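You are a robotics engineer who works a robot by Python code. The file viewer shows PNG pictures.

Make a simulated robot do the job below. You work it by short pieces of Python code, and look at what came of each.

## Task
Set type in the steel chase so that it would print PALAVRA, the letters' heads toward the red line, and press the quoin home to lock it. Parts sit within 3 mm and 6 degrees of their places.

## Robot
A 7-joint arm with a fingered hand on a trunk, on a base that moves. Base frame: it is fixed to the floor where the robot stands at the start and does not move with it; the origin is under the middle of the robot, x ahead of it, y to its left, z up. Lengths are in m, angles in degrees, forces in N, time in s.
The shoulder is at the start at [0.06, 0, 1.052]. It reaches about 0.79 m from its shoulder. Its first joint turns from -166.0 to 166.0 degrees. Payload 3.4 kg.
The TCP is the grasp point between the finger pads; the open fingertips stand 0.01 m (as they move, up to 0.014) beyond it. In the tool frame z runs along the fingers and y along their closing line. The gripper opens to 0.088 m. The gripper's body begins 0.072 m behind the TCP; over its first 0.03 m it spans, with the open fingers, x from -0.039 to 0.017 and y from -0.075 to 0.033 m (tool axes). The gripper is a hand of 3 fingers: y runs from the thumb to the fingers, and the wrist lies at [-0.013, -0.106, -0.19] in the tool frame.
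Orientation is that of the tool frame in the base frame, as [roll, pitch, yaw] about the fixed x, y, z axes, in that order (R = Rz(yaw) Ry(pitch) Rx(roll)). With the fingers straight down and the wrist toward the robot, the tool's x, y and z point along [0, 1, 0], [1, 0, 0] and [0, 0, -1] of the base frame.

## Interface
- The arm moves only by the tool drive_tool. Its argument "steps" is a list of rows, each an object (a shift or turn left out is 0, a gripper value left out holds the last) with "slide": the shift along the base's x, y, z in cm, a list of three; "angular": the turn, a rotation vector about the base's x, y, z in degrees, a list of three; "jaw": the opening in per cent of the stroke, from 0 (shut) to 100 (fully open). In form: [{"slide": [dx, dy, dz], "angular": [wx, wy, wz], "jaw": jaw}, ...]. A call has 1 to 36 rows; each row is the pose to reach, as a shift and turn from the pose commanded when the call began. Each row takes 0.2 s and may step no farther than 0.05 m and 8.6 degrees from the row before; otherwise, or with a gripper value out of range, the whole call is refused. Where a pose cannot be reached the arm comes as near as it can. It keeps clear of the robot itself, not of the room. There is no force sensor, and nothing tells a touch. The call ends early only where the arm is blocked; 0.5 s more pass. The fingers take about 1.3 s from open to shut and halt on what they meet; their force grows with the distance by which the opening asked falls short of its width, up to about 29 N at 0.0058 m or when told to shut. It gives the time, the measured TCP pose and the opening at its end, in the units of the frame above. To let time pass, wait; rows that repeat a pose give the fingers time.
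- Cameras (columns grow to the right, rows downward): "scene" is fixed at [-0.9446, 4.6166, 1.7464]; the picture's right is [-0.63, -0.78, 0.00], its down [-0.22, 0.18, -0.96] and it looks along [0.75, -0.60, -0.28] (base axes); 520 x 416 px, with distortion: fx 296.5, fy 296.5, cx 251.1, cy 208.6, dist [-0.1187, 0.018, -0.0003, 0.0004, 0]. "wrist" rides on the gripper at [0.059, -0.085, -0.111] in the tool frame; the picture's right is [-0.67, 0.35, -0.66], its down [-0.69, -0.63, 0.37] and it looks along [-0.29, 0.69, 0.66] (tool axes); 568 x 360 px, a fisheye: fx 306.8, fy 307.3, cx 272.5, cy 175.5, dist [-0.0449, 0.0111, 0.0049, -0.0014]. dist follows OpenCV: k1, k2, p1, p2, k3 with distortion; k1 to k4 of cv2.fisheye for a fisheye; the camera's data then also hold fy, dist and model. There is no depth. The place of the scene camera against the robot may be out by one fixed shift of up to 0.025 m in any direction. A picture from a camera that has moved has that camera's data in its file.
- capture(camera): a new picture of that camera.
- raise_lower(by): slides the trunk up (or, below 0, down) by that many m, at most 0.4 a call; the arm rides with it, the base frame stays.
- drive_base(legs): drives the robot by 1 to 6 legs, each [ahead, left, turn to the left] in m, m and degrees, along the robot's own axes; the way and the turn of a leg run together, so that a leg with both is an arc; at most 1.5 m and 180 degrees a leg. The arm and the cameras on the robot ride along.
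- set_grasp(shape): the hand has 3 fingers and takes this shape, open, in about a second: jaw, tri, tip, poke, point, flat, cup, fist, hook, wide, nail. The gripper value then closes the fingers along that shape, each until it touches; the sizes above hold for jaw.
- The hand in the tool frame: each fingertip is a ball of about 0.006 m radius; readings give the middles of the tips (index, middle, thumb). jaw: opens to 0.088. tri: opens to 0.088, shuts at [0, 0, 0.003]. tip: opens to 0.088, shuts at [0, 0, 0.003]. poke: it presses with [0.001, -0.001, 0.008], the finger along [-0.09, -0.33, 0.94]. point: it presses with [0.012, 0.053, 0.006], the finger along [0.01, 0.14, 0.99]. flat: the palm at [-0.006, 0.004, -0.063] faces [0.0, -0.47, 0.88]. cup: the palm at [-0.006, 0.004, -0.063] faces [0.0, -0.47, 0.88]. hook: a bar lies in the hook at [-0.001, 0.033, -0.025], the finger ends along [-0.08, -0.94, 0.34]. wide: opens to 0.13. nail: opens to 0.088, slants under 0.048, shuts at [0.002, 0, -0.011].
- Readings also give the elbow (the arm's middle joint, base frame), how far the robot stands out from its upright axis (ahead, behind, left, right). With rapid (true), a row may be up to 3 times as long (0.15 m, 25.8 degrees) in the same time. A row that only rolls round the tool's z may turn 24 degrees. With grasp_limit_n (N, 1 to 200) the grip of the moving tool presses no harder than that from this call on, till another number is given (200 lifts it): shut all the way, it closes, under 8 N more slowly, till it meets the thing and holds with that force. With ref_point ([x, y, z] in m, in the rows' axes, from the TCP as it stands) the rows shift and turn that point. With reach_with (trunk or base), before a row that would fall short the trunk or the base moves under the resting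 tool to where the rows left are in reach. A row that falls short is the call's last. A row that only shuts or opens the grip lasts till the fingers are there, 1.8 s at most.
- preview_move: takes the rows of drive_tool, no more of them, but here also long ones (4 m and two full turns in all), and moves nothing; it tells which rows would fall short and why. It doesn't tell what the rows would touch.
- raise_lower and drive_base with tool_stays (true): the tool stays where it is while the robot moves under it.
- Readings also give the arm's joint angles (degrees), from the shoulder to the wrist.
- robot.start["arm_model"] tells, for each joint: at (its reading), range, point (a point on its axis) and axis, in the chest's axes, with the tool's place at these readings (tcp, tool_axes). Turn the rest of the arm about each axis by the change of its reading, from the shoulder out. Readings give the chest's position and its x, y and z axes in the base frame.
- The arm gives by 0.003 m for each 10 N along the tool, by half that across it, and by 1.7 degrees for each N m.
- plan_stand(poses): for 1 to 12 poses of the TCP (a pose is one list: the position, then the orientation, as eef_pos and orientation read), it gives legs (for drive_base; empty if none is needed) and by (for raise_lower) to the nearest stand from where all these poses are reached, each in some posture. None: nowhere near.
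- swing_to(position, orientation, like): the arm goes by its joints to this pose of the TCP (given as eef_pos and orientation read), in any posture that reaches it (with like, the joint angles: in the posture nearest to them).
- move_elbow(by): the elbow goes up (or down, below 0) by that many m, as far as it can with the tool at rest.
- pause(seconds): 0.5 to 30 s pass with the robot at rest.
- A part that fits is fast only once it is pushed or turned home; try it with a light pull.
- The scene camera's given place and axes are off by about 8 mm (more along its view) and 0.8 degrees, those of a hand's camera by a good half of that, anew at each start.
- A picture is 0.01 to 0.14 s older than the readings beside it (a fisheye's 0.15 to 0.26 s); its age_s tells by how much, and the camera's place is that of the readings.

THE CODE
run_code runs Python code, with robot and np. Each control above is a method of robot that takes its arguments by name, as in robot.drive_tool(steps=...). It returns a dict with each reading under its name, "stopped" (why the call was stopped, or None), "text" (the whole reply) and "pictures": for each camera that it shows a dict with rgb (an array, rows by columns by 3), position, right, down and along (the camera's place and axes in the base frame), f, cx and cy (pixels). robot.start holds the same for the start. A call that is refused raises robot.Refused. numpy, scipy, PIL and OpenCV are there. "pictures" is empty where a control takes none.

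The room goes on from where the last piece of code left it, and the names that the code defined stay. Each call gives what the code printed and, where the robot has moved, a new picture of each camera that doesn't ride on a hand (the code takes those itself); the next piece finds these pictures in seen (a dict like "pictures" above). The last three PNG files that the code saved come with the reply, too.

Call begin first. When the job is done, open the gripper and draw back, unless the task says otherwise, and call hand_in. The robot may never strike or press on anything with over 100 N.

Request:
begin()

```text
The code runs in /workdir/runs/start0.
time: 0.0
eef_pos: [0.3897, -0.0938, 1.1505]
orientation: [180.0, 0.0, 90.1]
grip_width: 0.0875
shape: jaw
fingertips: [[0.0053, 0.0487, 0.0019], [-0.0094, 0.0502, 0.0034], [0.0006, -0.0504, 0.0013]]
joint angles: [17.4, -20.9, -6.0, 110.9, 14.3, 56.3, -28.1]
elbow: [0.002, 0.0159, 1.3054]
trunk travel left (down, up): [-0.525, 0.065]
robot x, y, heading: [-0.0004, -0.0018, -0.0]
stands out: [0.455, 0.245, 0.245, 0.236]
chest position: [0.0001, -0.001, 1.0521]
chest axes: [[1.0, 0.0, 0.0007], [0.0, 1.0, -0.0004], [-0.0007, 0.0004, 1.0]]
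at 0 s; pictures: scene
```

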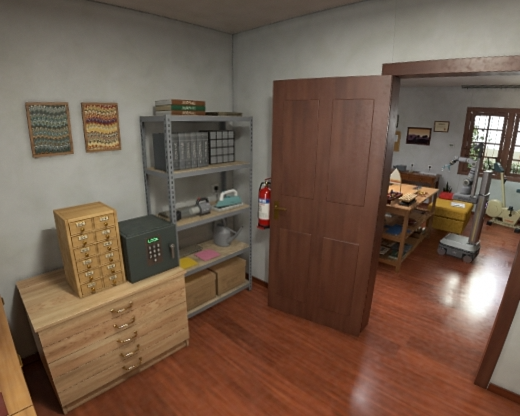

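```python
from PIL import Image
import cv2, json
print({k:v for k,v in robot.start.items() if k not in('pictures',)})
r=robot.capture(camera='wrist')
p=r['pictures']['wrist']
print({k:v for k,v in p.items() if k!='rgb'})
Image.fromarray(p['rgb']).resize((1136,720),Image.LANCZOS).save('w.png')
s=robot.start['pictures']['scene']['rgb']
Image.fromarray(s[140:290,370:520]).resize((900,900),Image.LANCZOS).save('s.png')
```

```text
{'stopped': None, 'text': 'time: 0.0\neef_pos: [0.3897, -0.0938, 1.1505]\norientation: [180.0, 0.0, 90.1]\ngrip_width: 0.0875\nshape: jaw\nfingertips: [[0.0053, 0.0487, 0.0019], [-0.0094, 0.0502, 0.0034], [0.0006, -0.0504, 0.0013]]\njoint angles: [17.4, -20.9, -6.0, 110.9, 14.3, 56.3, -28.1]\nelbow: [0.002, 0.0159, 1.3054]\ntrunk travel left (down, up): [-0.525, 0.065]\nrobot x, y, heading: [-0.0004, -0.0018, -0.0]\nstands out: [0.455, 0.245, 0.245, 0.236]\nchest position: [0.0001, -0.001, 1.0521]\nchest axes: [[1.0, 0.0, 0.0007], [0.0, 1.0, -0.0004], [-0.0007, 0.0004, 1.0]]', 'time': 0.0, 'eef_pos': [0.3897, -0.0938, 1.1505], 'orientation': [180.0, 0.0, 90.1], 'grip_width': 0.0875, 'shape': 'jaw', 'fingertips': [[0.0053, 0.0487, 0.0019], [-0.0094, 0.0502, 0.0034], [0.0006, -0.0504, 0.0013]], 'joint angles': [17.4, -20.9, -6.0, 110.9, 14.3, 56.3, -28.1], 'elbow': [0.002, 0.0159, 1.3054], 'trunk travel left (down, up)': [-0.525, 0.065], 'robot x, y, heading': [-0.0004, -0.0018, -0.0], 'stands out': [0.455, 0.245, 0.245, 0.236], 'chest position': [0.0001, -0.001, 1.0521], 'chest axes': [[1.0, 0.0, 0.0007], [0.0, 1.0, -0.0004], [-0.0007, 0.0004, 1.0]], 'arm_model': {'at': [17.41, -20.88, -6.01, 110.88, 14.3, 56.27, -28.06], 'range': [[-164.0, 164.0], [-84.0, 118.0], [-147.0, 147.0], [2.0, 147.0], [-164.0, 164.0], [-115.0, 115.0], [-172.0, 172.0]], 'point':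 [[0.0606, -0.0004, -0.1532], [0.0607, -0.0005, 0.0003], [0.0342, 0.0078, 0.0733], [0.0016, 0.0142, 0.2558], [0.0927, -0.0258, 0.2897], [0.2871, -0.1084, 0.2892], [0.3292, -0.1084, 0.2333]], 'axis': [[-0.0007, 0.0004, -1.0], [0.2992, 0.9542, 0.0002], [-0.3395, 0.1062, 0.9346], [0.3909, 0.9197, 0.0375], [0.9203, -0.3911, -0.0026], [0.3758, 0.8824, 0.2831], [0.6013, 0.0003, -0.799]], 'slides': [False, False, False, False, False, False, False], 'tcp': [0.3929, -0.0957, 0.0993], 'tool_axes': [[-0.0001, 1.0, 0.0003], [1.0, 0.0001, -0.0006], [-0.0006, 0.0003, -1.0]]}}
{'position': array([ 0.3078, -0.0358,  1.2609]), 'right': array([ 0.3479, -0.6693,  0.6565]), 'down': array([-0.6302, -0.6853, -0.3649]), 'along': array([ 0.6942, -0.2868, -0.6602]), 'f': 306.8, 'cx': 272.5, 'cy': 175.5, 'fy': 307.3, 'dist': array([-0.0449,  0.0111,  0.0049, -0.0014]), 'model': 'fisheye', 'age_s': 0.198}
at 0 s; pictures: w.png, s.png
```

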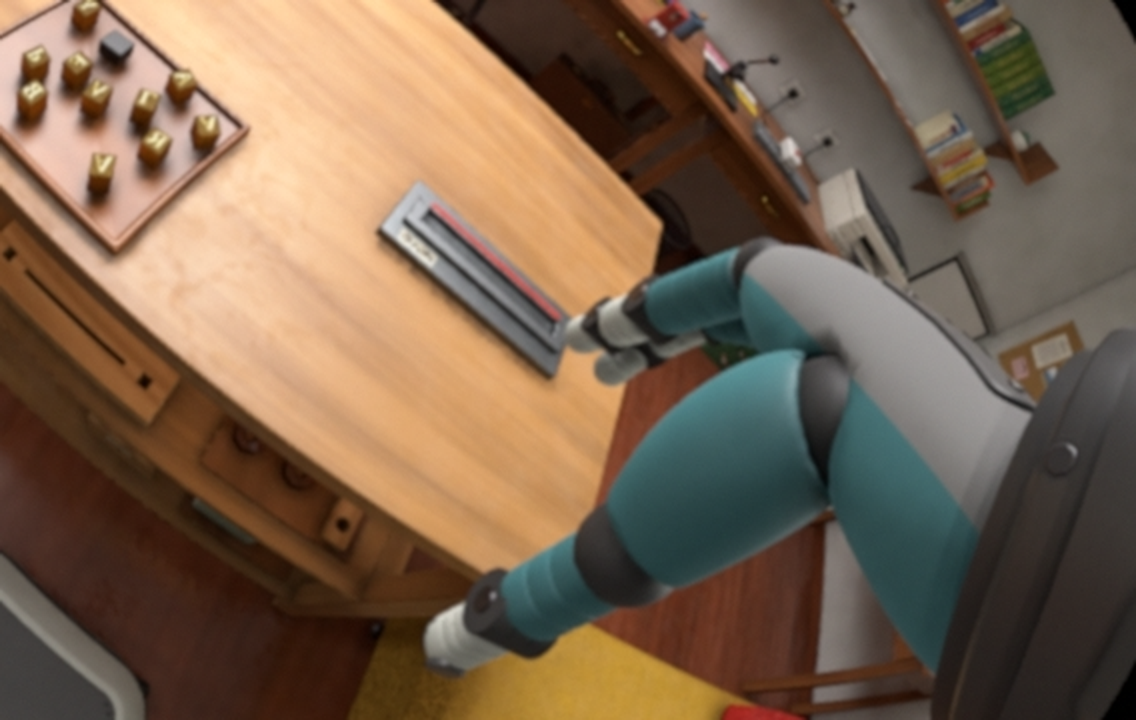

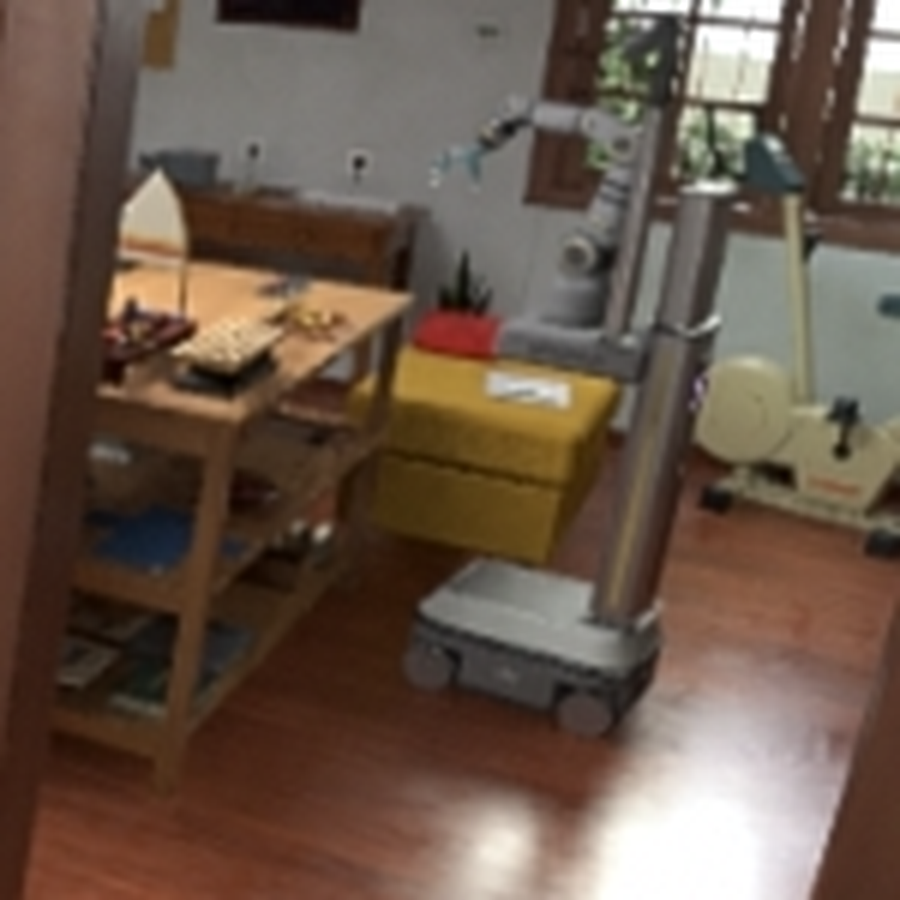

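```python
from scipy.spatial.transform import Rotation as Rot
import pickle, time
S={}
def upd(r):
    S['pos']=np.array(r['eef_pos']); S['R']=Rot.from_euler('xyz',r['orientation'],degrees=True).as_matrix(); S['r']=r
    return r
upd(robot.start)
shots=[]
def cap(name=None,scale=2):
    r=robot.capture(camera='wrist'); p=r['pictures']['wrist']
    if 'eef_pos' in r: upd(r)
    p['tcp']=S['pos'].copy(); p['R']=S['R'].copy(); p['tips']=r.get('fingertips'); p['grip']=r.get('grip_width')
    shots.append(p)
    if name: Image.fromarray(p['rgb']).resize((568*scale,360*scale),Image.LANCZOS).save(name)
    return p
def KD(p): return np.array([[p['f'],0,p['cx']],[0,p['fy'],p['cy']],[0,0,1.]]),np.array(p['dist'],float)
def CR(p):
    M=np.array([p['right'],p['down'],p['along']]).T
    u,_,vt=np.linalg.svd(M); return u@vt
def ray(p,uv):
    uv=np.atleast_2d(np.array(uv,float))
    x=(uv[:,0]-p['cx'])/p['f']; y=(uv[:,1]-p['cy'])/p['fy']
    td=np.hypot(x,y); k=p['dist']; th=td.copy()
    for _ in range(20):
        th=td/(1+k[0]*th**2+k[1]*th**4+k[2]*th**6+k[3]*th**8)
    s=np.sin(th)/np.maximum(td,1e-9)
    return np.stack([x*s,y*s,np.cos(th)],1)@CR(p).T
def proj(p,X):
    X=np.atleast_2d(X); c=(X-p['position'])@CR(p)
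    r=np.hypot(c[:,0],c[:,1]); th=np.arctan2(r,c[:,2]); k=p['dist']
    td=th*(1+k[0]*th**2+k[1]*th**4+k[2]*th**6+k[3]*th**8)
    s=td/np.maximum(r,1e-9)
    return np.stack([p['cx']+p['f']*c[:,0]*s,p['cy']+p['fy']*c[:,1]*s],1)
def onz(p,uv,z):
    d=ray(p,uv); t=(z-p['position'][2])/d[:,2]; return p['position']+d*t[:,None]
def tri(obs):
    A=np.zeros((3,3));b=np.zeros(3)
    for p,uv in obs:
        d=ray(p,uv)[0]; M=np.eye(3)-np.outer(d,d); A+=M;b+=M@p['position']
    X=np.linalg.solve(A,b); return X,[np.round(proj(p,X)[0]-uv,1) for p,uv in obs]
def ortho(p,x0,x1,y0,y1,z,res=0.0005):
    # up = +x, left = +y
    xs=np.arange(x1,x0,-res); ys=np.arange(y1,y0,-res)
    X,Y=np.meshgrid(xs,ys,indexing='ij')
    uv=proj(p,np.stack([X.ravel(),Y.ravel(),np.full(X.size,z)],1)).astype(np.float32)
    return cv2.remap(p['rgb'],uv[:,0].reshape(X.shape),uv[:,1].reshape(X.shape),cv2.INTER_CUBIC)
def rows_to(pos,R=None,jaw=None,step=0.03,astep=6,p0=None,R0=None):
    p0=S['pos'] if p0 is None else p0; R0=S['R'] if R0 is None else R0
    d=np.array(pos)-p0
    rv=np.zeros(3) if R is None else Rot.from_matrix(R@R0.T).as_rotvec(degrees=True)
    n=int(max(1,np.ceil(np.linalg.norm(d)/step),np.ceil(np.linalg.norm(rv)/astep)))
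    rows=[]
    for i in range(1,n+1):
        row={'slide':list(map(float,d*100*i/n)),'angular':list(map(float,rv*i/n))}
        if jaw is not None: row['jaw']=jaw
        rows.append(row)
    return rows
p0=cap()
r=upd(robot.drive_tool(steps=rows_to(S['pos']+[0.05,0.15,0])))
print(r['text'])
p1=cap('w.png')
print(onz(p0,[[277,188],[189,115],[210,91],[58,126],[124,64]],0.8))
```

```text
time: 1.9
eef_pos: [0.441, 0.0558, 1.1529]
orientation: [179.9, 0.1, 90.1]
grip_width: 0.0876
shape: jaw
fingertips: [[0.0053, 0.0487, 0.0019], [-0.0094, 0.0502, 0.0034], [0.0006, -0.0504, 0.0013]]
joint angles: [15.1, -15.6, 19.1, 105.5, 2.4, 52.4, 4.2]
elbow: [0.0259, 0.0215, 1.3088]
joints allow a turn about the tool's z of: [90.0, -120.0]
trunk travel left (down, up): [-0.525, 0.065]
robot x, y, heading: [-0.0004, -0.0018, -0.0]
stands out: [0.505, 0.245, 0.245, 0.236]
chest position: [0.0001, -0.0008, 1.0521]
chest axes: [[1.0, 0.0, 0.0006], [0.0, 1.0, -0.0006], [-0.0006, 0.0006, 1.0]]
[[ 7.74377129e-01 -2.60570950e-01  8.00000000e-01]
 [ 7.40655141e-01 -9.18016303e-03  8.00000000e-01]
 [ 8.39114902e-01 -5.13285000e-04  8.00000000e-01]
 [ 5.12765129e-01  1.37958049e-01  8.00000000e-01]
 [ 7.09866971e-01  1.64485383e-01  8.00000000e-01]]
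at 2 s; pictures: scene, w.png
```

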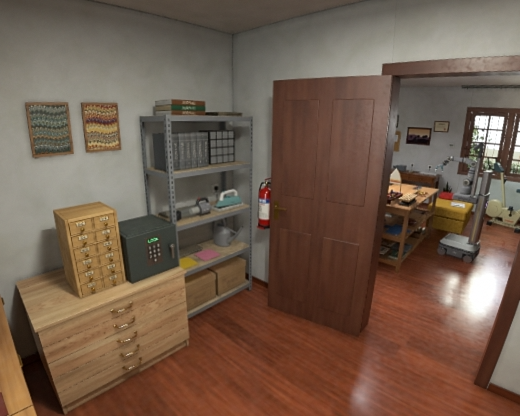

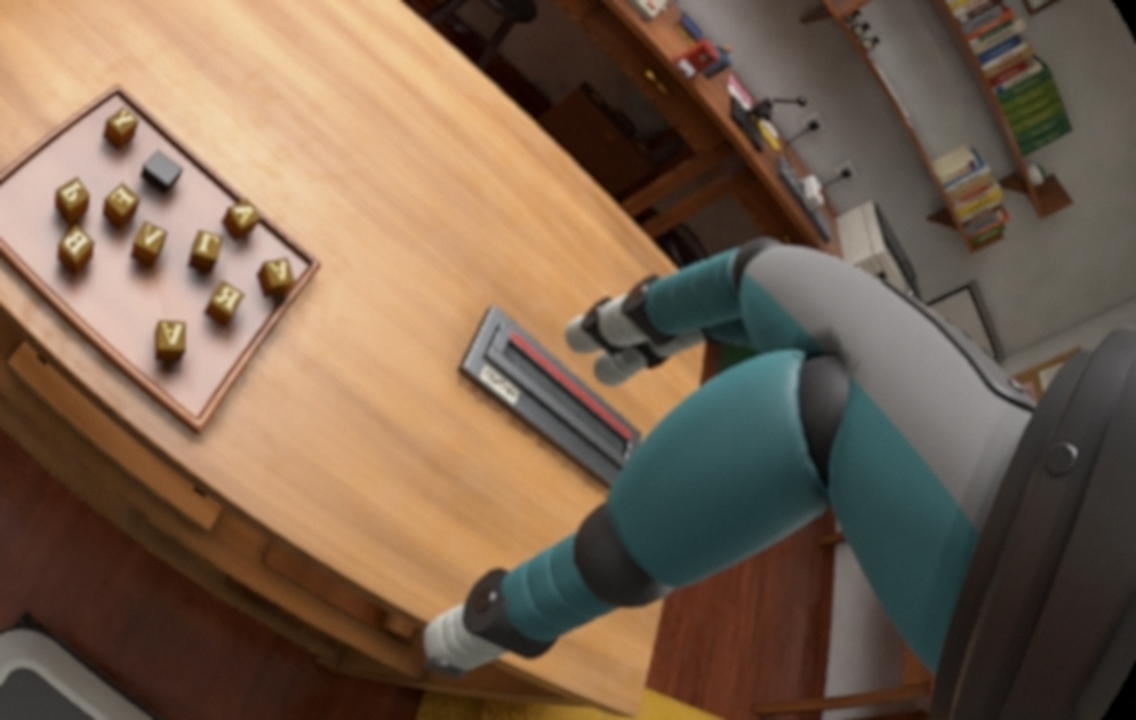

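```python
for a,b in [((247,128),(318,263)),((117,250),(198,430)),((378,231),(460,368)),((419,183),(493,306)),((116,43),(160,166)),((102,165),(170,333))]:
    print(tri([(p0,np.array(a)/2-.25),(p1,np.array(b)/2-.25)]))
```

```text
(array([0.69167677, 0.15715742, 0.81996792]), [array([ 0.1, -0. ]), array([-0.1,  0. ])])
(array([0.50457023, 0.13298178, 0.81809648]), [array([-1. ,  0.5]), array([ 1. , -0.6])])
(array([ 0.72806354, -0.0099388 ,  0.81246914]), [array([ 0., -0.]), array([-0.,  0.])])
(array([ 0.81946127, -0.00094145,  0.81476115]), [array([-0.1,  0. ]), array([ 0.1, -0. ])])
(array([0.63397792, 0.31934372, 0.82914456]), [array([-0.4,  0.2]), array([ 0.5, -0.2])])
(array([0.53521364, 0.19700901, 0.83728329]), [array([-0.4,  0.2]), array([ 0.5, -0.3])])
at 2 s; pictures: none, as the robot has not moved
```

```python
a=ortho(p0,0.35,1.05,-0.5,0.55,0.81,0.001); b=ortho(p1,0.35,1.05,-0.5,0.55,0.81,0.001)
Image.fromarray(a).save('a.png');Image.fromarray(b).save('b.png')
```

```text
at 2 s; pictures: a.png, b.png
```

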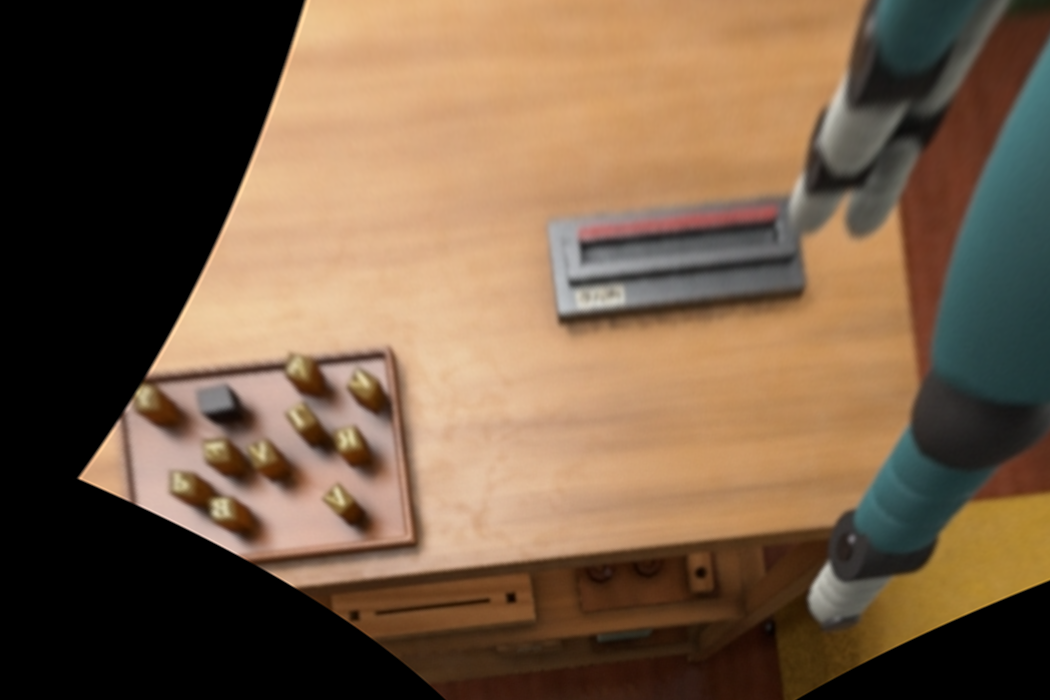

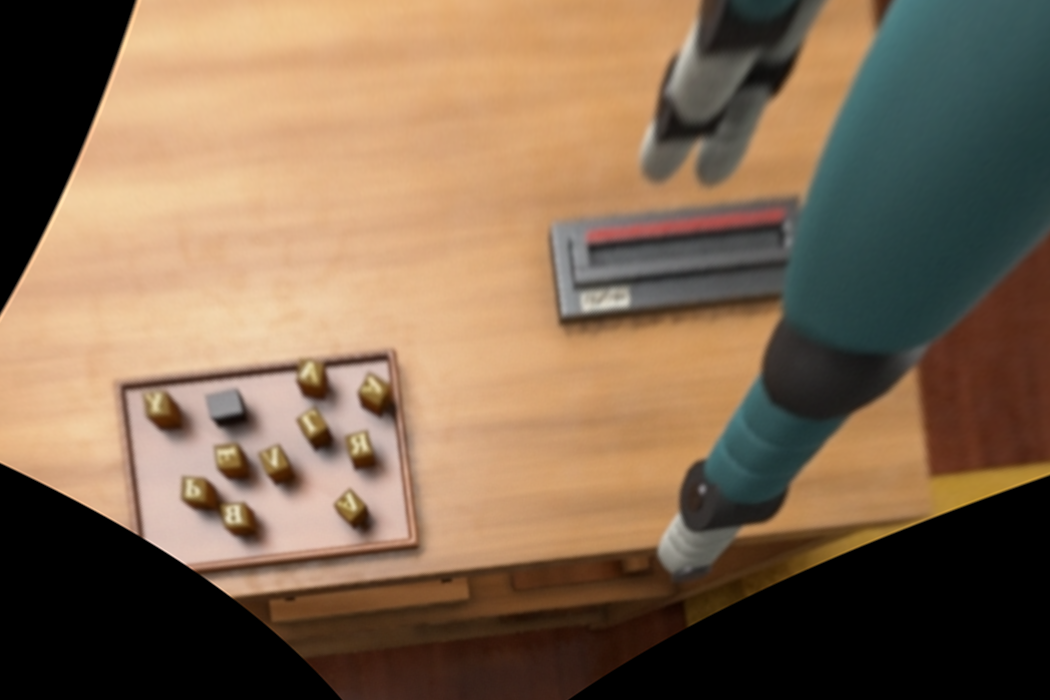

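```python
print(onz(p0,[[72,343],[0,277]],0.25),onz(p0,[[72,343]],0.15))
print(robot.plan_stand(poses=[[0.79,-0.03,0.83,180,0,95],[0.81,-0.23,0.83,180,0,95],[0.55,0.33,0.83,180,0,90],[0.65,0.39,0.83,180,0,90]]))
rows=rows_to([0.56,0.2,0.95])
print(robot.preview_move(steps=rows)['text'])
r=upd(robot.drive_tool(steps=rows)); print(r['text'])
p2=cap('w.png')
Image.fromarray(ortho(p2,0.46,0.72,0.1,0.45,0.835,0.0003)).save('a.png')
```

```text
[[ 0.23758782 -0.16508752  0.25      ]
 [ 0.24262689  0.12978683  0.25      ]] [[ 0.23064231 -0.17787687  0.15      ]]
{'stopped': None, 'text': 'legs: [[0.15, -0.075, 0.0], [0.0, 0.0, 30.0]]\nby: 0.0', 'legs': [[0.15, -0.075, 0.0], [0.0, 0.0, 30.0]], 'by': 0.0, 'pictures': {}}
every row is in reach
fingertips at the last pose, as now bent (base frame): [[0.61, 0.204, 0.946], [0.611, 0.19, 0.945], [0.511, 0.199, 0.947]]
time: 4.7
eef_pos: [0.5609, 0.2004, 0.9496]
orientation: [180.0, 0.1, 90.1]
grip_width: 0.0876
shape: jaw
fingertips: [[0.0053, 0.0487, 0.0019], [-0.0094, 0.0502, 0.0034], [0.0006, -0.0504, 0.0013]]
joint angles: [-5.9, 29.7, 24.7, 92.7, -50.8, 34.6, 60.6]
elbow: [0.2145, 0.0296, 1.2605]
joints allow a turn about the tool's z of: [80.0, -110.0]
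trunk travel left (down, up): [-0.525, 0.065]
robot x, y, heading: [-0.0004, -0.0018, -0.0]
stands out: [0.624, 0.245, 0.277, 0.236]
chest position: [-0.0013, 0.0009, 1.0508]
chest axes: [[1.0, 0.0, 0.0001], [0.0, 1.0, -0.0008], [-0.0001, 0.0008, 1.0]]
at 5 s; pictures: scene, w.png, a.png
```

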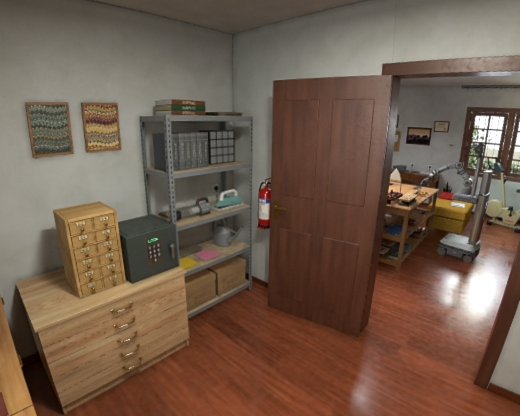

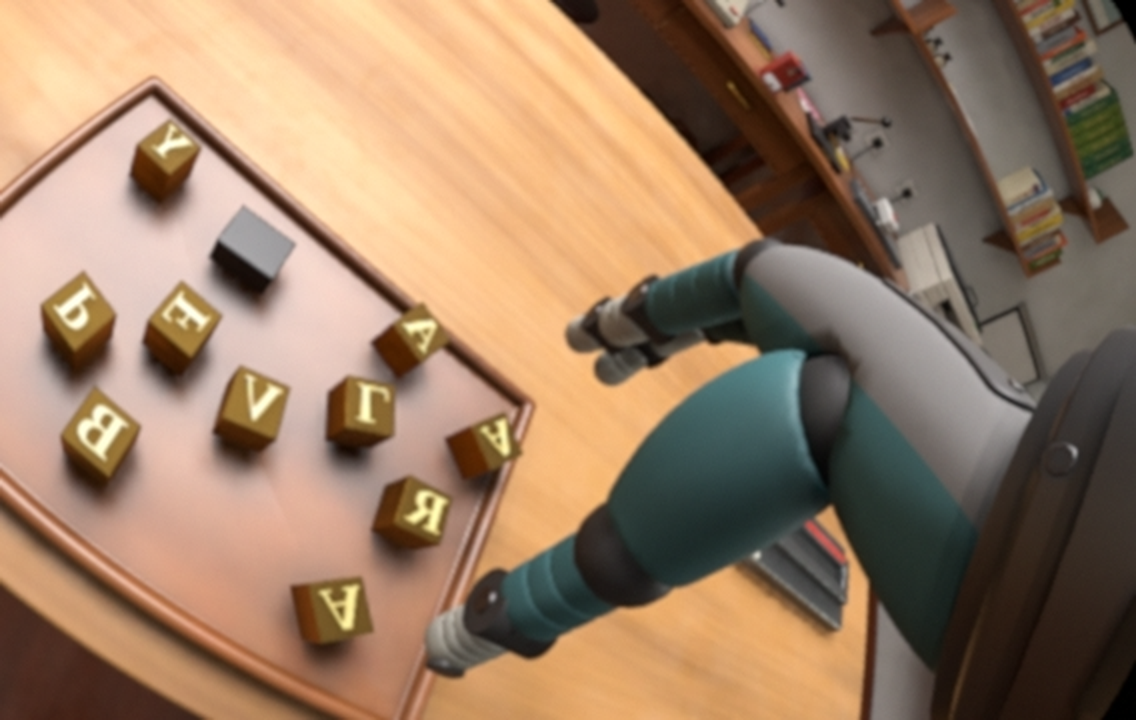

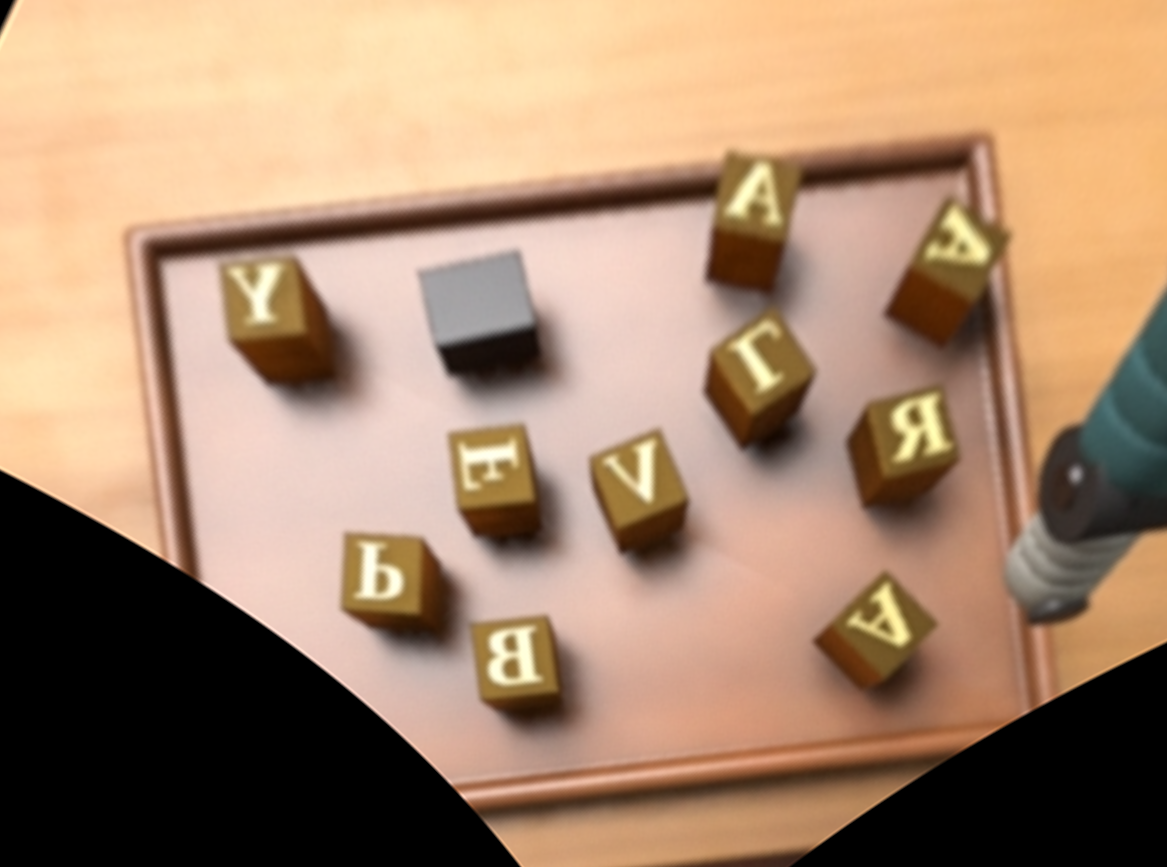

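```python
for z in (0.0,0.2,0.45):
    print(z,np.round(onz(p0,[[175,358],[193,312],[298,314],[145,305],[188,314]],z),3).tolist())
print(np.round(onz(p1,[[317,357],[100,235],[0,160]],0.805),3))
print(tri([(p0,np.array([376,628])/2),(p1,np.array([376,628])/2)]))
Image.fromarray(ortho(p0,-0.1,0.9,-0.9,0.5,0.45,0.0015)).save('a.png')
```

```text
0.0 [[0.42, -0.596, 0.0], [0.653, -0.565, 0.0], [0.982, -1.141, 0.0], [0.548, -0.363, 0.0], [0.631, -0.549, 0.0]]
0.2 [[0.402, -0.507, 0.2], [0.598, -0.481, 0.2], [0.875, -0.966, 0.2], [0.51, -0.311, 0.2], [0.58, -0.468, 0.2]]
0.45 [[0.38, -0.396, 0.45], [0.53, -0.376, 0.45], [0.741, -0.746, 0.45], [0.462, -0.246, 0.45], [0.516, -0.366, 0.45]]
[[ 0.539 -0.384  0.805]
 [ 0.484  0.113  0.805]
 [ 0.446  0.309  0.805]]
(array([-4.95946516,  8.40598879, 21.80426607]), [array([-14.9,  26.7]), array([-17.7,  26.7])])
at 5 s; pictures: a.png
```

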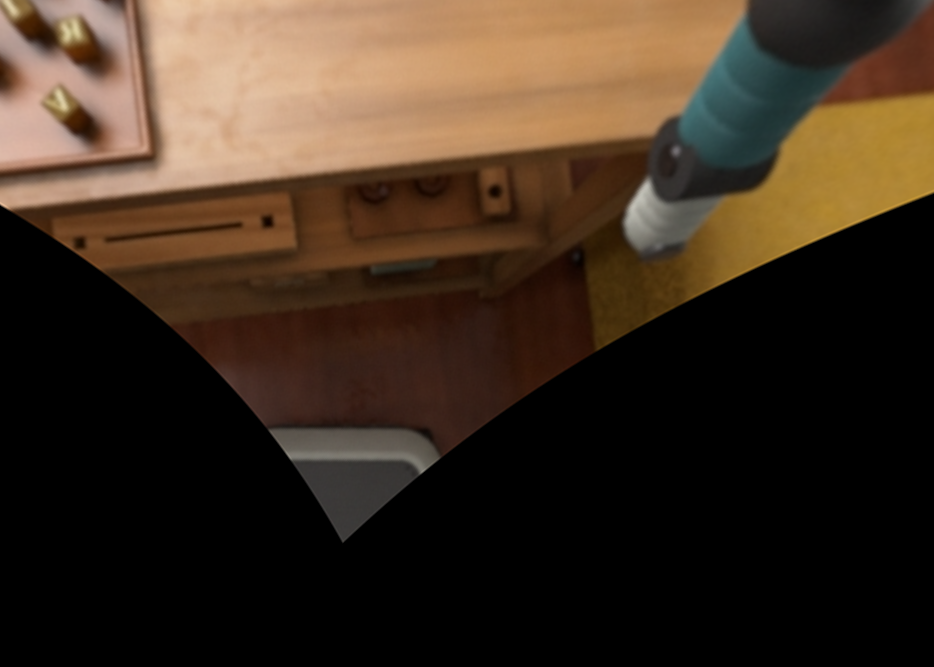

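```python
r=upd(robot.drive_base(legs=[[0,0,6],[0.18,0,0]])); print(r['text'])
def Ryaw(a): return Rot.from_euler('xyz',[180,0,90+a],degrees=True).as_matrix()
rows=rows_to([0.76,-0.13,0.95],Ryaw(6))
print(robot.preview_move(steps=rows)['text'])
```

```text
time: 6.9
eef_pos: [0.7148, 0.2764, 0.9497]
orientation: [-180.0, 0.1, 96.1]
grip_width: 0.0876
shape: jaw
fingertips: [[0.0053, 0.0487, 0.0019], [-0.0094, 0.0502, 0.0034], [0.0006, -0.0504, 0.0013]]
joint angles: [-6.0, 29.8, 24.7, 92.6, -50.8, 34.6, 60.7]
elbow: [0.3881, 0.073, 1.2617]
trunk travel left (down, up): [-0.525, 0.065]
robot x, y, heading: [0.1749, 0.0186, 6.4]
stands out: [0.625, 0.259, 0.277, 0.258]
chest position: [0.1767, 0.0204, 1.0518]
chest axes: [[0.9944, 0.1058, -0.0001], [-0.1058, 0.9944, -0.0008], [0.0, 0.0008, 1.0]]
every row is in reach
fingertips at the last pose, as now bent (base frame): [[0.808, -0.12, 0.948], [0.81, -0.134, 0.947], [0.71, -0.135, 0.949]]
at 7 s; pictures: scene
```

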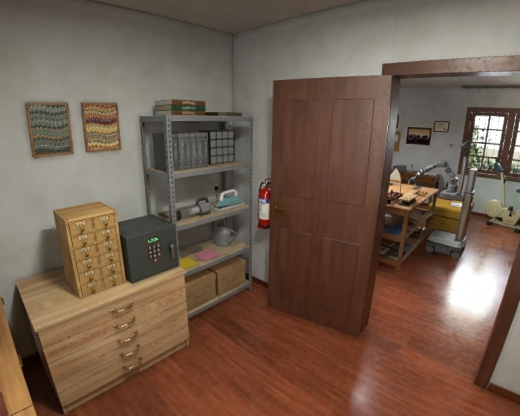

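```python
def go(pos,R=None,jaw=None,step=0.03,astep=6,**kw):
    rows=rows_to(pos,R,jaw,step,astep,S.get('cp'),S.get('cR'))
    r=upd(robot.drive_tool(steps=rows,**kw))
    S['cp']=None;S['cR']=None
    e=S['pos']-np.array(pos)
    print('at',r['eef_pos'],r['orientation'],'err mm',np.round(e*1000,1),'grip',r['grip_width'],'stop',r['stopped'],'q',r['joint angles'])
    return r
go([0.78,-0.2,0.93],Ryaw(6))
p3=cap('w.png')
Image.fromarray(ortho(p3,0.70,0.88,-0.29,0.03,0.82,0.00028)).save('a.png')
```

```text
at [0.7796, -0.199, 0.9272] [-180.0, 0.0, 96.1] err mm [-0.4  1.  -2.8] grip 0.0876 stop None q [63.8, 54.6, 49.3, 69.5, -24.7, 37.9, -25.1]
at 11 s; pictures: scene, w.png, a.png
```

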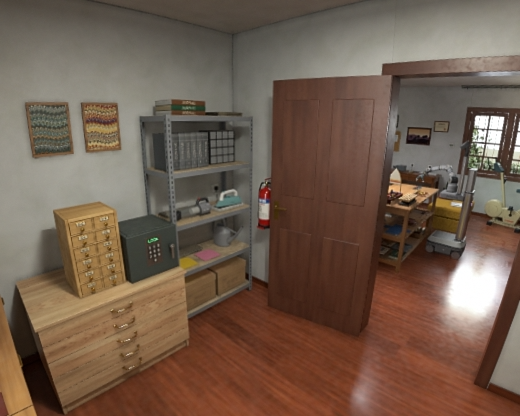

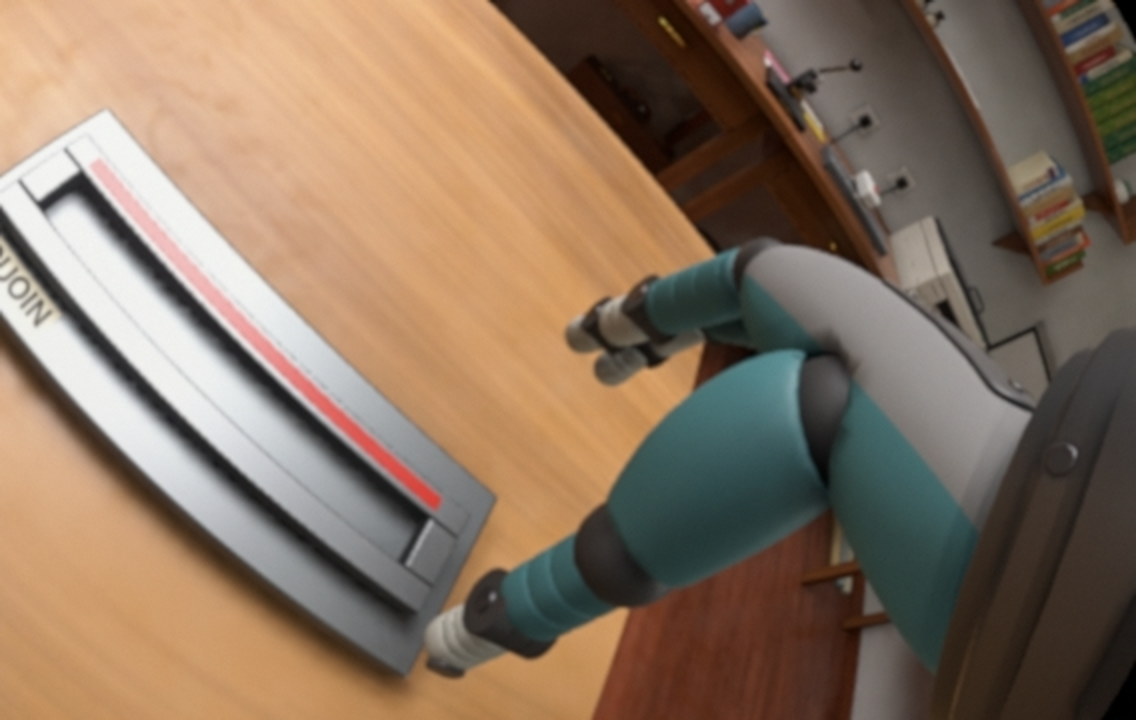

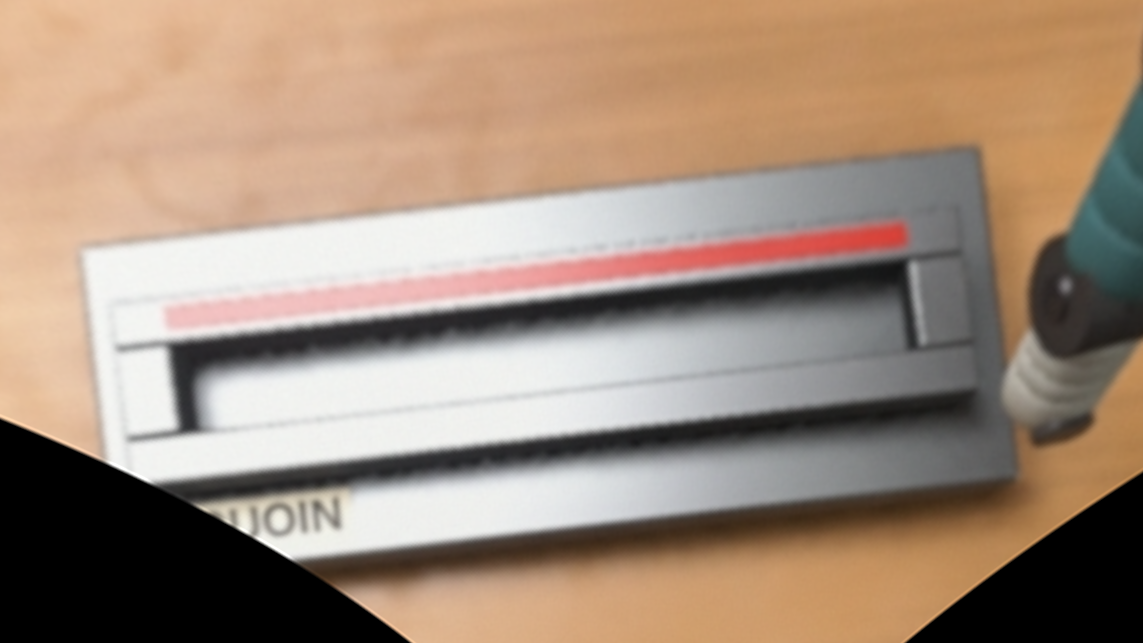

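```python
CAMP=np.array([0.059,-0.085,-0.111])
def toolcam(p): 
    return p['R'].T@(p['position']-p['tcp']), p['R'].T@CR(p)
for p in (p0,p1,p2,p3): 
    t,M=toolcam(p); print(np.round(t*1000,2),np.round(Rot.from_matrix(M).as_rotvec(degrees=True),2))
T0,M0=toolcam(p3)
def viewpose(C,R,uv=(130,185),dist=0.22):
    q=dict(p3); M=R@M0; q['right'],q['down'],q['along']=M.T
    d=ray(q,uv)[0]; cam=np.array(C)-d*dist
    return cam-R@T0
CH=[0.785,-0.125,0.82]
chv=[p3]
for a,C,d in [(6,[0.775,-0.05,0.82],0.2),(36,[0.78,-0.1,0.82],0.22),(-24,[0.785,-0.15,0.82],0.22)]:
    P=viewpose(C,Ryaw(a),dist=d); print(a,P)
    print(robot.preview_move(steps=rows_to(P,Ryaw(a)))['text'])
```

```text
[  58.14  -81.8  -110.4 ] [-41.75  46.79 130.9 ]
[  58.76  -84.71 -109.45] [-41.62  46.84 130.88]
[  58.66  -83.9  -108.9 ] [-41.65  46.94 130.83]
[  56.31  -84.6  -110.4 ] [-41.49  46.86 130.84]
6 [ 0.77759627 -0.11213268  0.88885737]
every row is in reach
fingertips at the last pose, as now bent (base frame): [[0.826, -0.103, 0.89], [0.828, -0.117, 0.889], [0.728, -0.118, 0.891]]
36 [ 0.80649261 -0.15817834  0.90678311]
every row is in reach
fingertips at the last pose, as now bent (base frame): [[0.843, -0.127, 0.907], [0.852, -0.137, 0.906], [0.766, -0.189, 0.908]]
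-24 [ 0.74786239 -0.20203245  0.90678311]
every row is in reach
fingertips at the last pose, as now bent (base frame): [[0.795, -0.219, 0.907], [0.79, -0.232, 0.906], [0.702, -0.183, 0.908]]
at 11 s; pictures: scene
```

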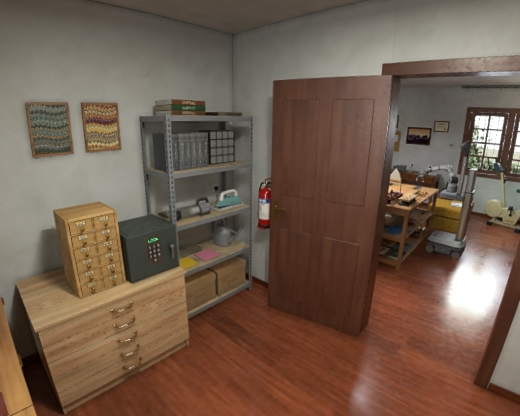

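```python
r=robot.capture(camera='wrist'); print(r.keys()); print(r['text'])
print(r['pictures']['wrist']['position'],p3['position'])
for i in range(3):
    r=upd(robot.pause(seconds=0.5)); p=cap(); print(r['eef_pos'],r['orientation'],r['joint angles'],p['position'],p['along'],np.round(toolcam(p)[0]*1000,1))
```

```text
dict_keys(['stopped', 'text', 'taken', 'pictures'])
taken
[ 0.6895 -0.152   1.0376] [ 0.6895 -0.152   1.0376]
[0.7797, -0.1992, 0.9272] [179.9, 0.0, 96.1] [63.8, 54.5, 49.2, 69.6, -24.8, 37.8, -25.1] [ 0.6896 -0.1519  1.0374] [ 0.7208 -0.2103 -0.6605] [  56.6  -84.4 -110.3]
[0.7797, -0.1991, 0.9272] [-180.0, 0.0, 96.1] [63.8, 54.5, 49.2, 69.6, -24.8, 37.8, -25.0] [ 0.6896 -0.1519  1.0375] [ 0.7208 -0.2103 -0.6605] [  56.5  -84.6 -110.3]
[0.7797, -0.1991, 0.9272] [179.9, 0.0, 96.1] [63.8, 54.5, 49.2, 69.6, -24.8, 37.8, -25.1] [ 0.6896 -0.1518  1.0375] [ 0.7208 -0.2103 -0.6605] [  56.6  -84.4 -110.4]
at 12 s; pictures: scene
```

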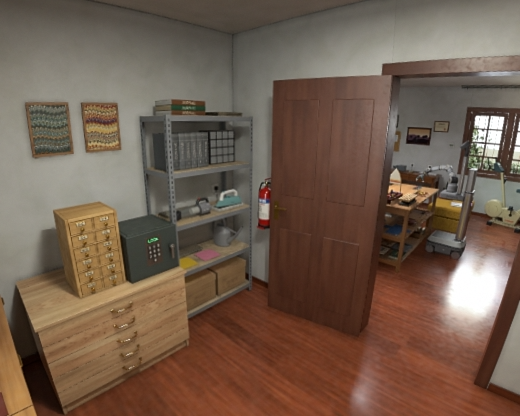

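```python
S['cp']=np.array([0.78,-0.2,0.928]); S['cR']=Ryaw(6)
LOG=[]
def go(pos,R=None,jaw=None,step=0.03,astep=6,quiet=False,extra=0,**kw):
    R=S['cR'] if R is None else R
    rows=rows_to(pos,R,jaw,step,astep,S['cp'],S['cR'])
    rows=rows+[rows[-1]]*extra
    r=upd(robot.drive_tool(steps=rows,**kw))
    S['cp']=np.array(pos,float);S['cR']=R
    e=S['pos']-S['cp']; er=Rot.from_matrix(S['R']@R.T).as_rotvec(degrees=True)
    LOG.append((S['cp'].copy(),R.copy(),r))
    if not quiet or r['stopped']: print('at',r['eef_pos'],'err mm',np.round(e*1000,1),'deg',np.round(er,1),'grip',r['grip_width'],'stop',r['stopped'],'q',r['joint angles'])
    if r['stopped']: print(r['text'])
    return r
_cap=cap
def cap(name=None,scale=2):
    p=_cap(name,scale); p['cp']=S['cp'].copy(); p['cR']=S['cR'].copy(); p['rd']=S['r']; return p
T0=CAMP.copy()
chv=[cap()]
for i,(a,C,d) in enumerate([(6,[0.775,-0.05,0.82],0.2),(36,[0.78,-0.1,0.82],0.22),(-24,[0.785,-0.15,0.82],0.22)]):
    P=viewpose(C,Ryaw(a),dist=d); go(P,Ryaw(a),extra=2); p=cap(f'w{i}.png'); chv.append(p)
    print('cam-cmd',np.round((p['position']-p['cR']@T0-p['cp'])*1000,1))
```

```text
at [0.7784, -0.1154, 0.8907] err mm [ 0.1 -0.6  2.4] deg [-0.   0.   0.1] grip 0.0876 stop None q [57.1, 48.6, 43.9, 85.1, -29.2, 24.4, -10.6]
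cam-cmd [ 1.6 -1.3  1.2]
at [0.8081, -0.1596, 0.9076] err mm [-0.3  0.5  1.4] deg [ 0.1 -0.1  0.2] grip 0.0876 stop None q [53.6, 73.3, 60.9, 42.1, -26.6, 61.0, -57.1]
cam-cmd [-0.5  0.2  1.3]
at [0.7455, -0.2053, 0.9084] err mm [-1.6 -0.6  2.2] deg [ 0.2 -0.2  0.1] grip 0.0876 stop None q [50.3, 37.2, 24.1, 89.5, -31.5, 20.8, 20.7]
cam-cmd [-1.1 -0.9  0.3]
at 18 s; pictures: scene, w0.png, w1.png, w2.png
```

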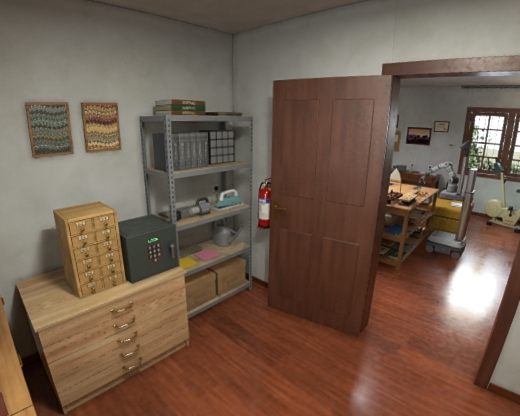

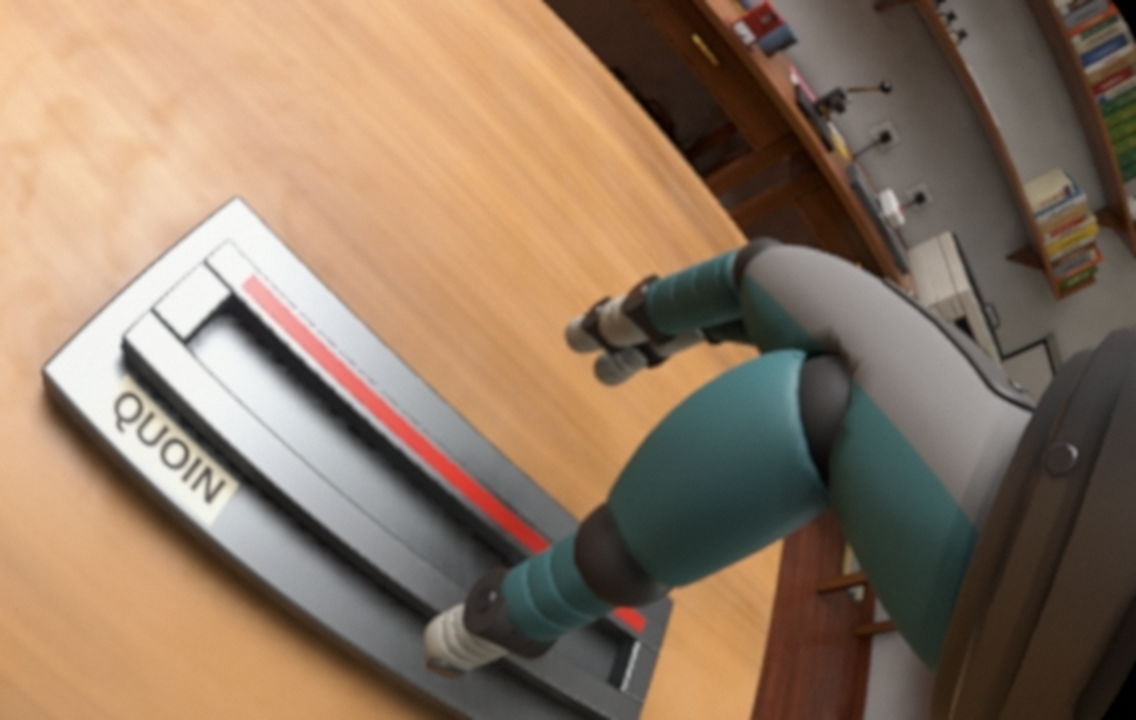

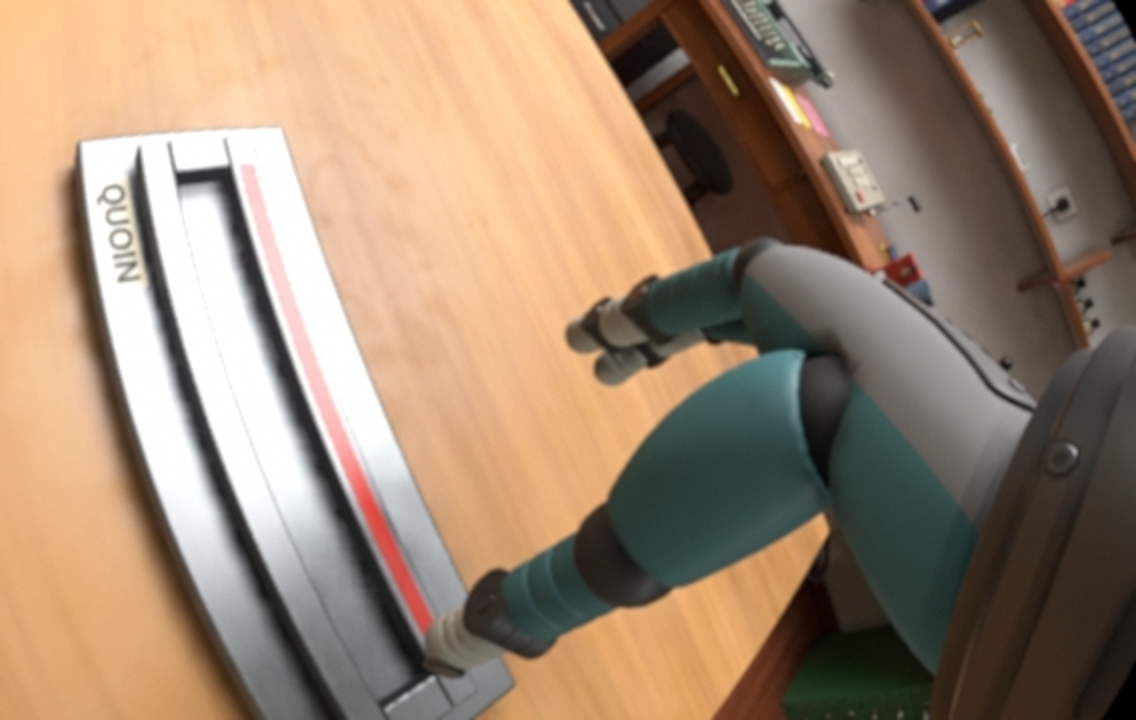

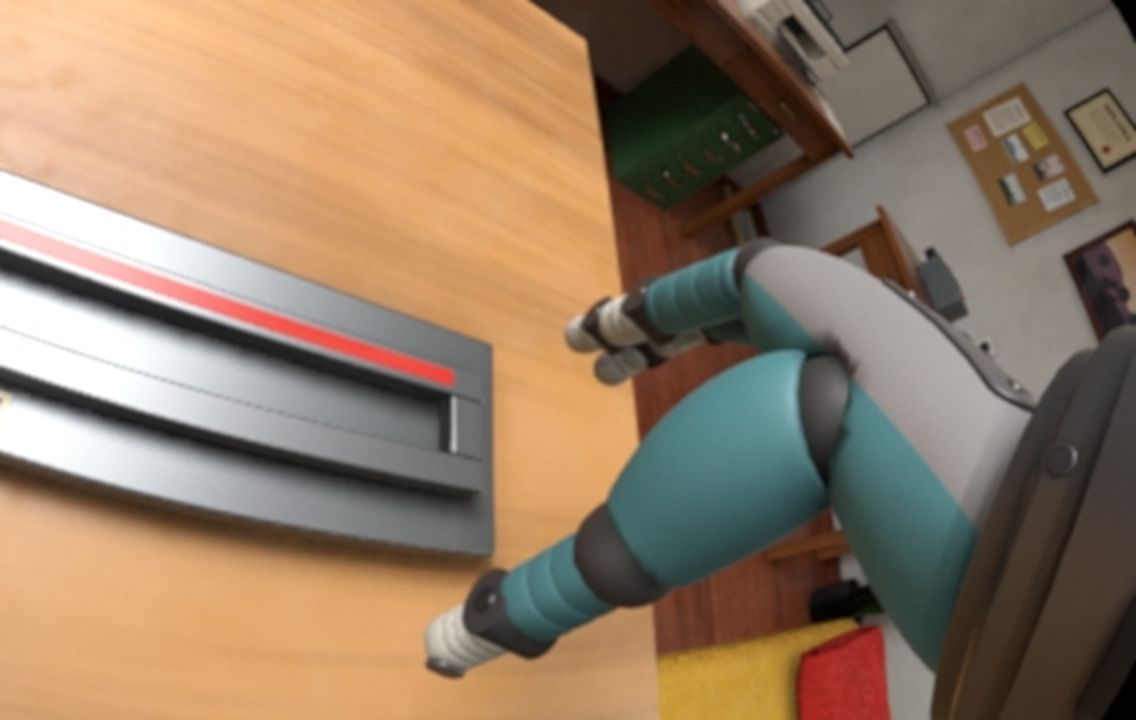

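```python
go([0.70,0.0,0.95],Ryaw(6))
TC=[0.595,0.25,0.835]
go(viewpose(TC,Ryaw(6),dist=0.24),Ryaw(6),extra=2); trv=[cap('w0.png')]
for a in (-90,-60,-30,30,60,90):
    P=viewpose(TC,Ryaw(a),dist=0.24); print(a,np.round(P,3),robot.preview_move(steps=rows_to(P,Ryaw(a),p0=S['cp'],R0=S['cR']))['text'].split('fingertips')[0])
```

```text
at [0.6995, 0.002, 0.9531] err mm [-0.5  2.   3.1] deg [-0.1  0.1 -0.2] grip 0.0876 stop None q [61.3, 20.0, 53.5, 113.5, -23.0, 18.9, 5.0]
at [0.5788, 0.1816, 0.9404] err mm [-2.  -0.6  1.3] deg [-0.1 -0.1  0. ] grip 0.0876 stop None q [47.9, -9.3, 68.5, 135.3, -20.7, 14.5, 41.6]
-90 [0.529 0.271 0.939] every row is in reach

-60 [0.527 0.235 0.939] every row is in reach

-30 [0.544 0.204 0.939] every row is in reach

30 [0.61  0.182 0.939] every row is in reach

60 [0.641 0.199 0.939] every row is in reach

90 [0.661 0.229 0.939] every row is in reach
at 24 s; pictures: scene, w0.png
```

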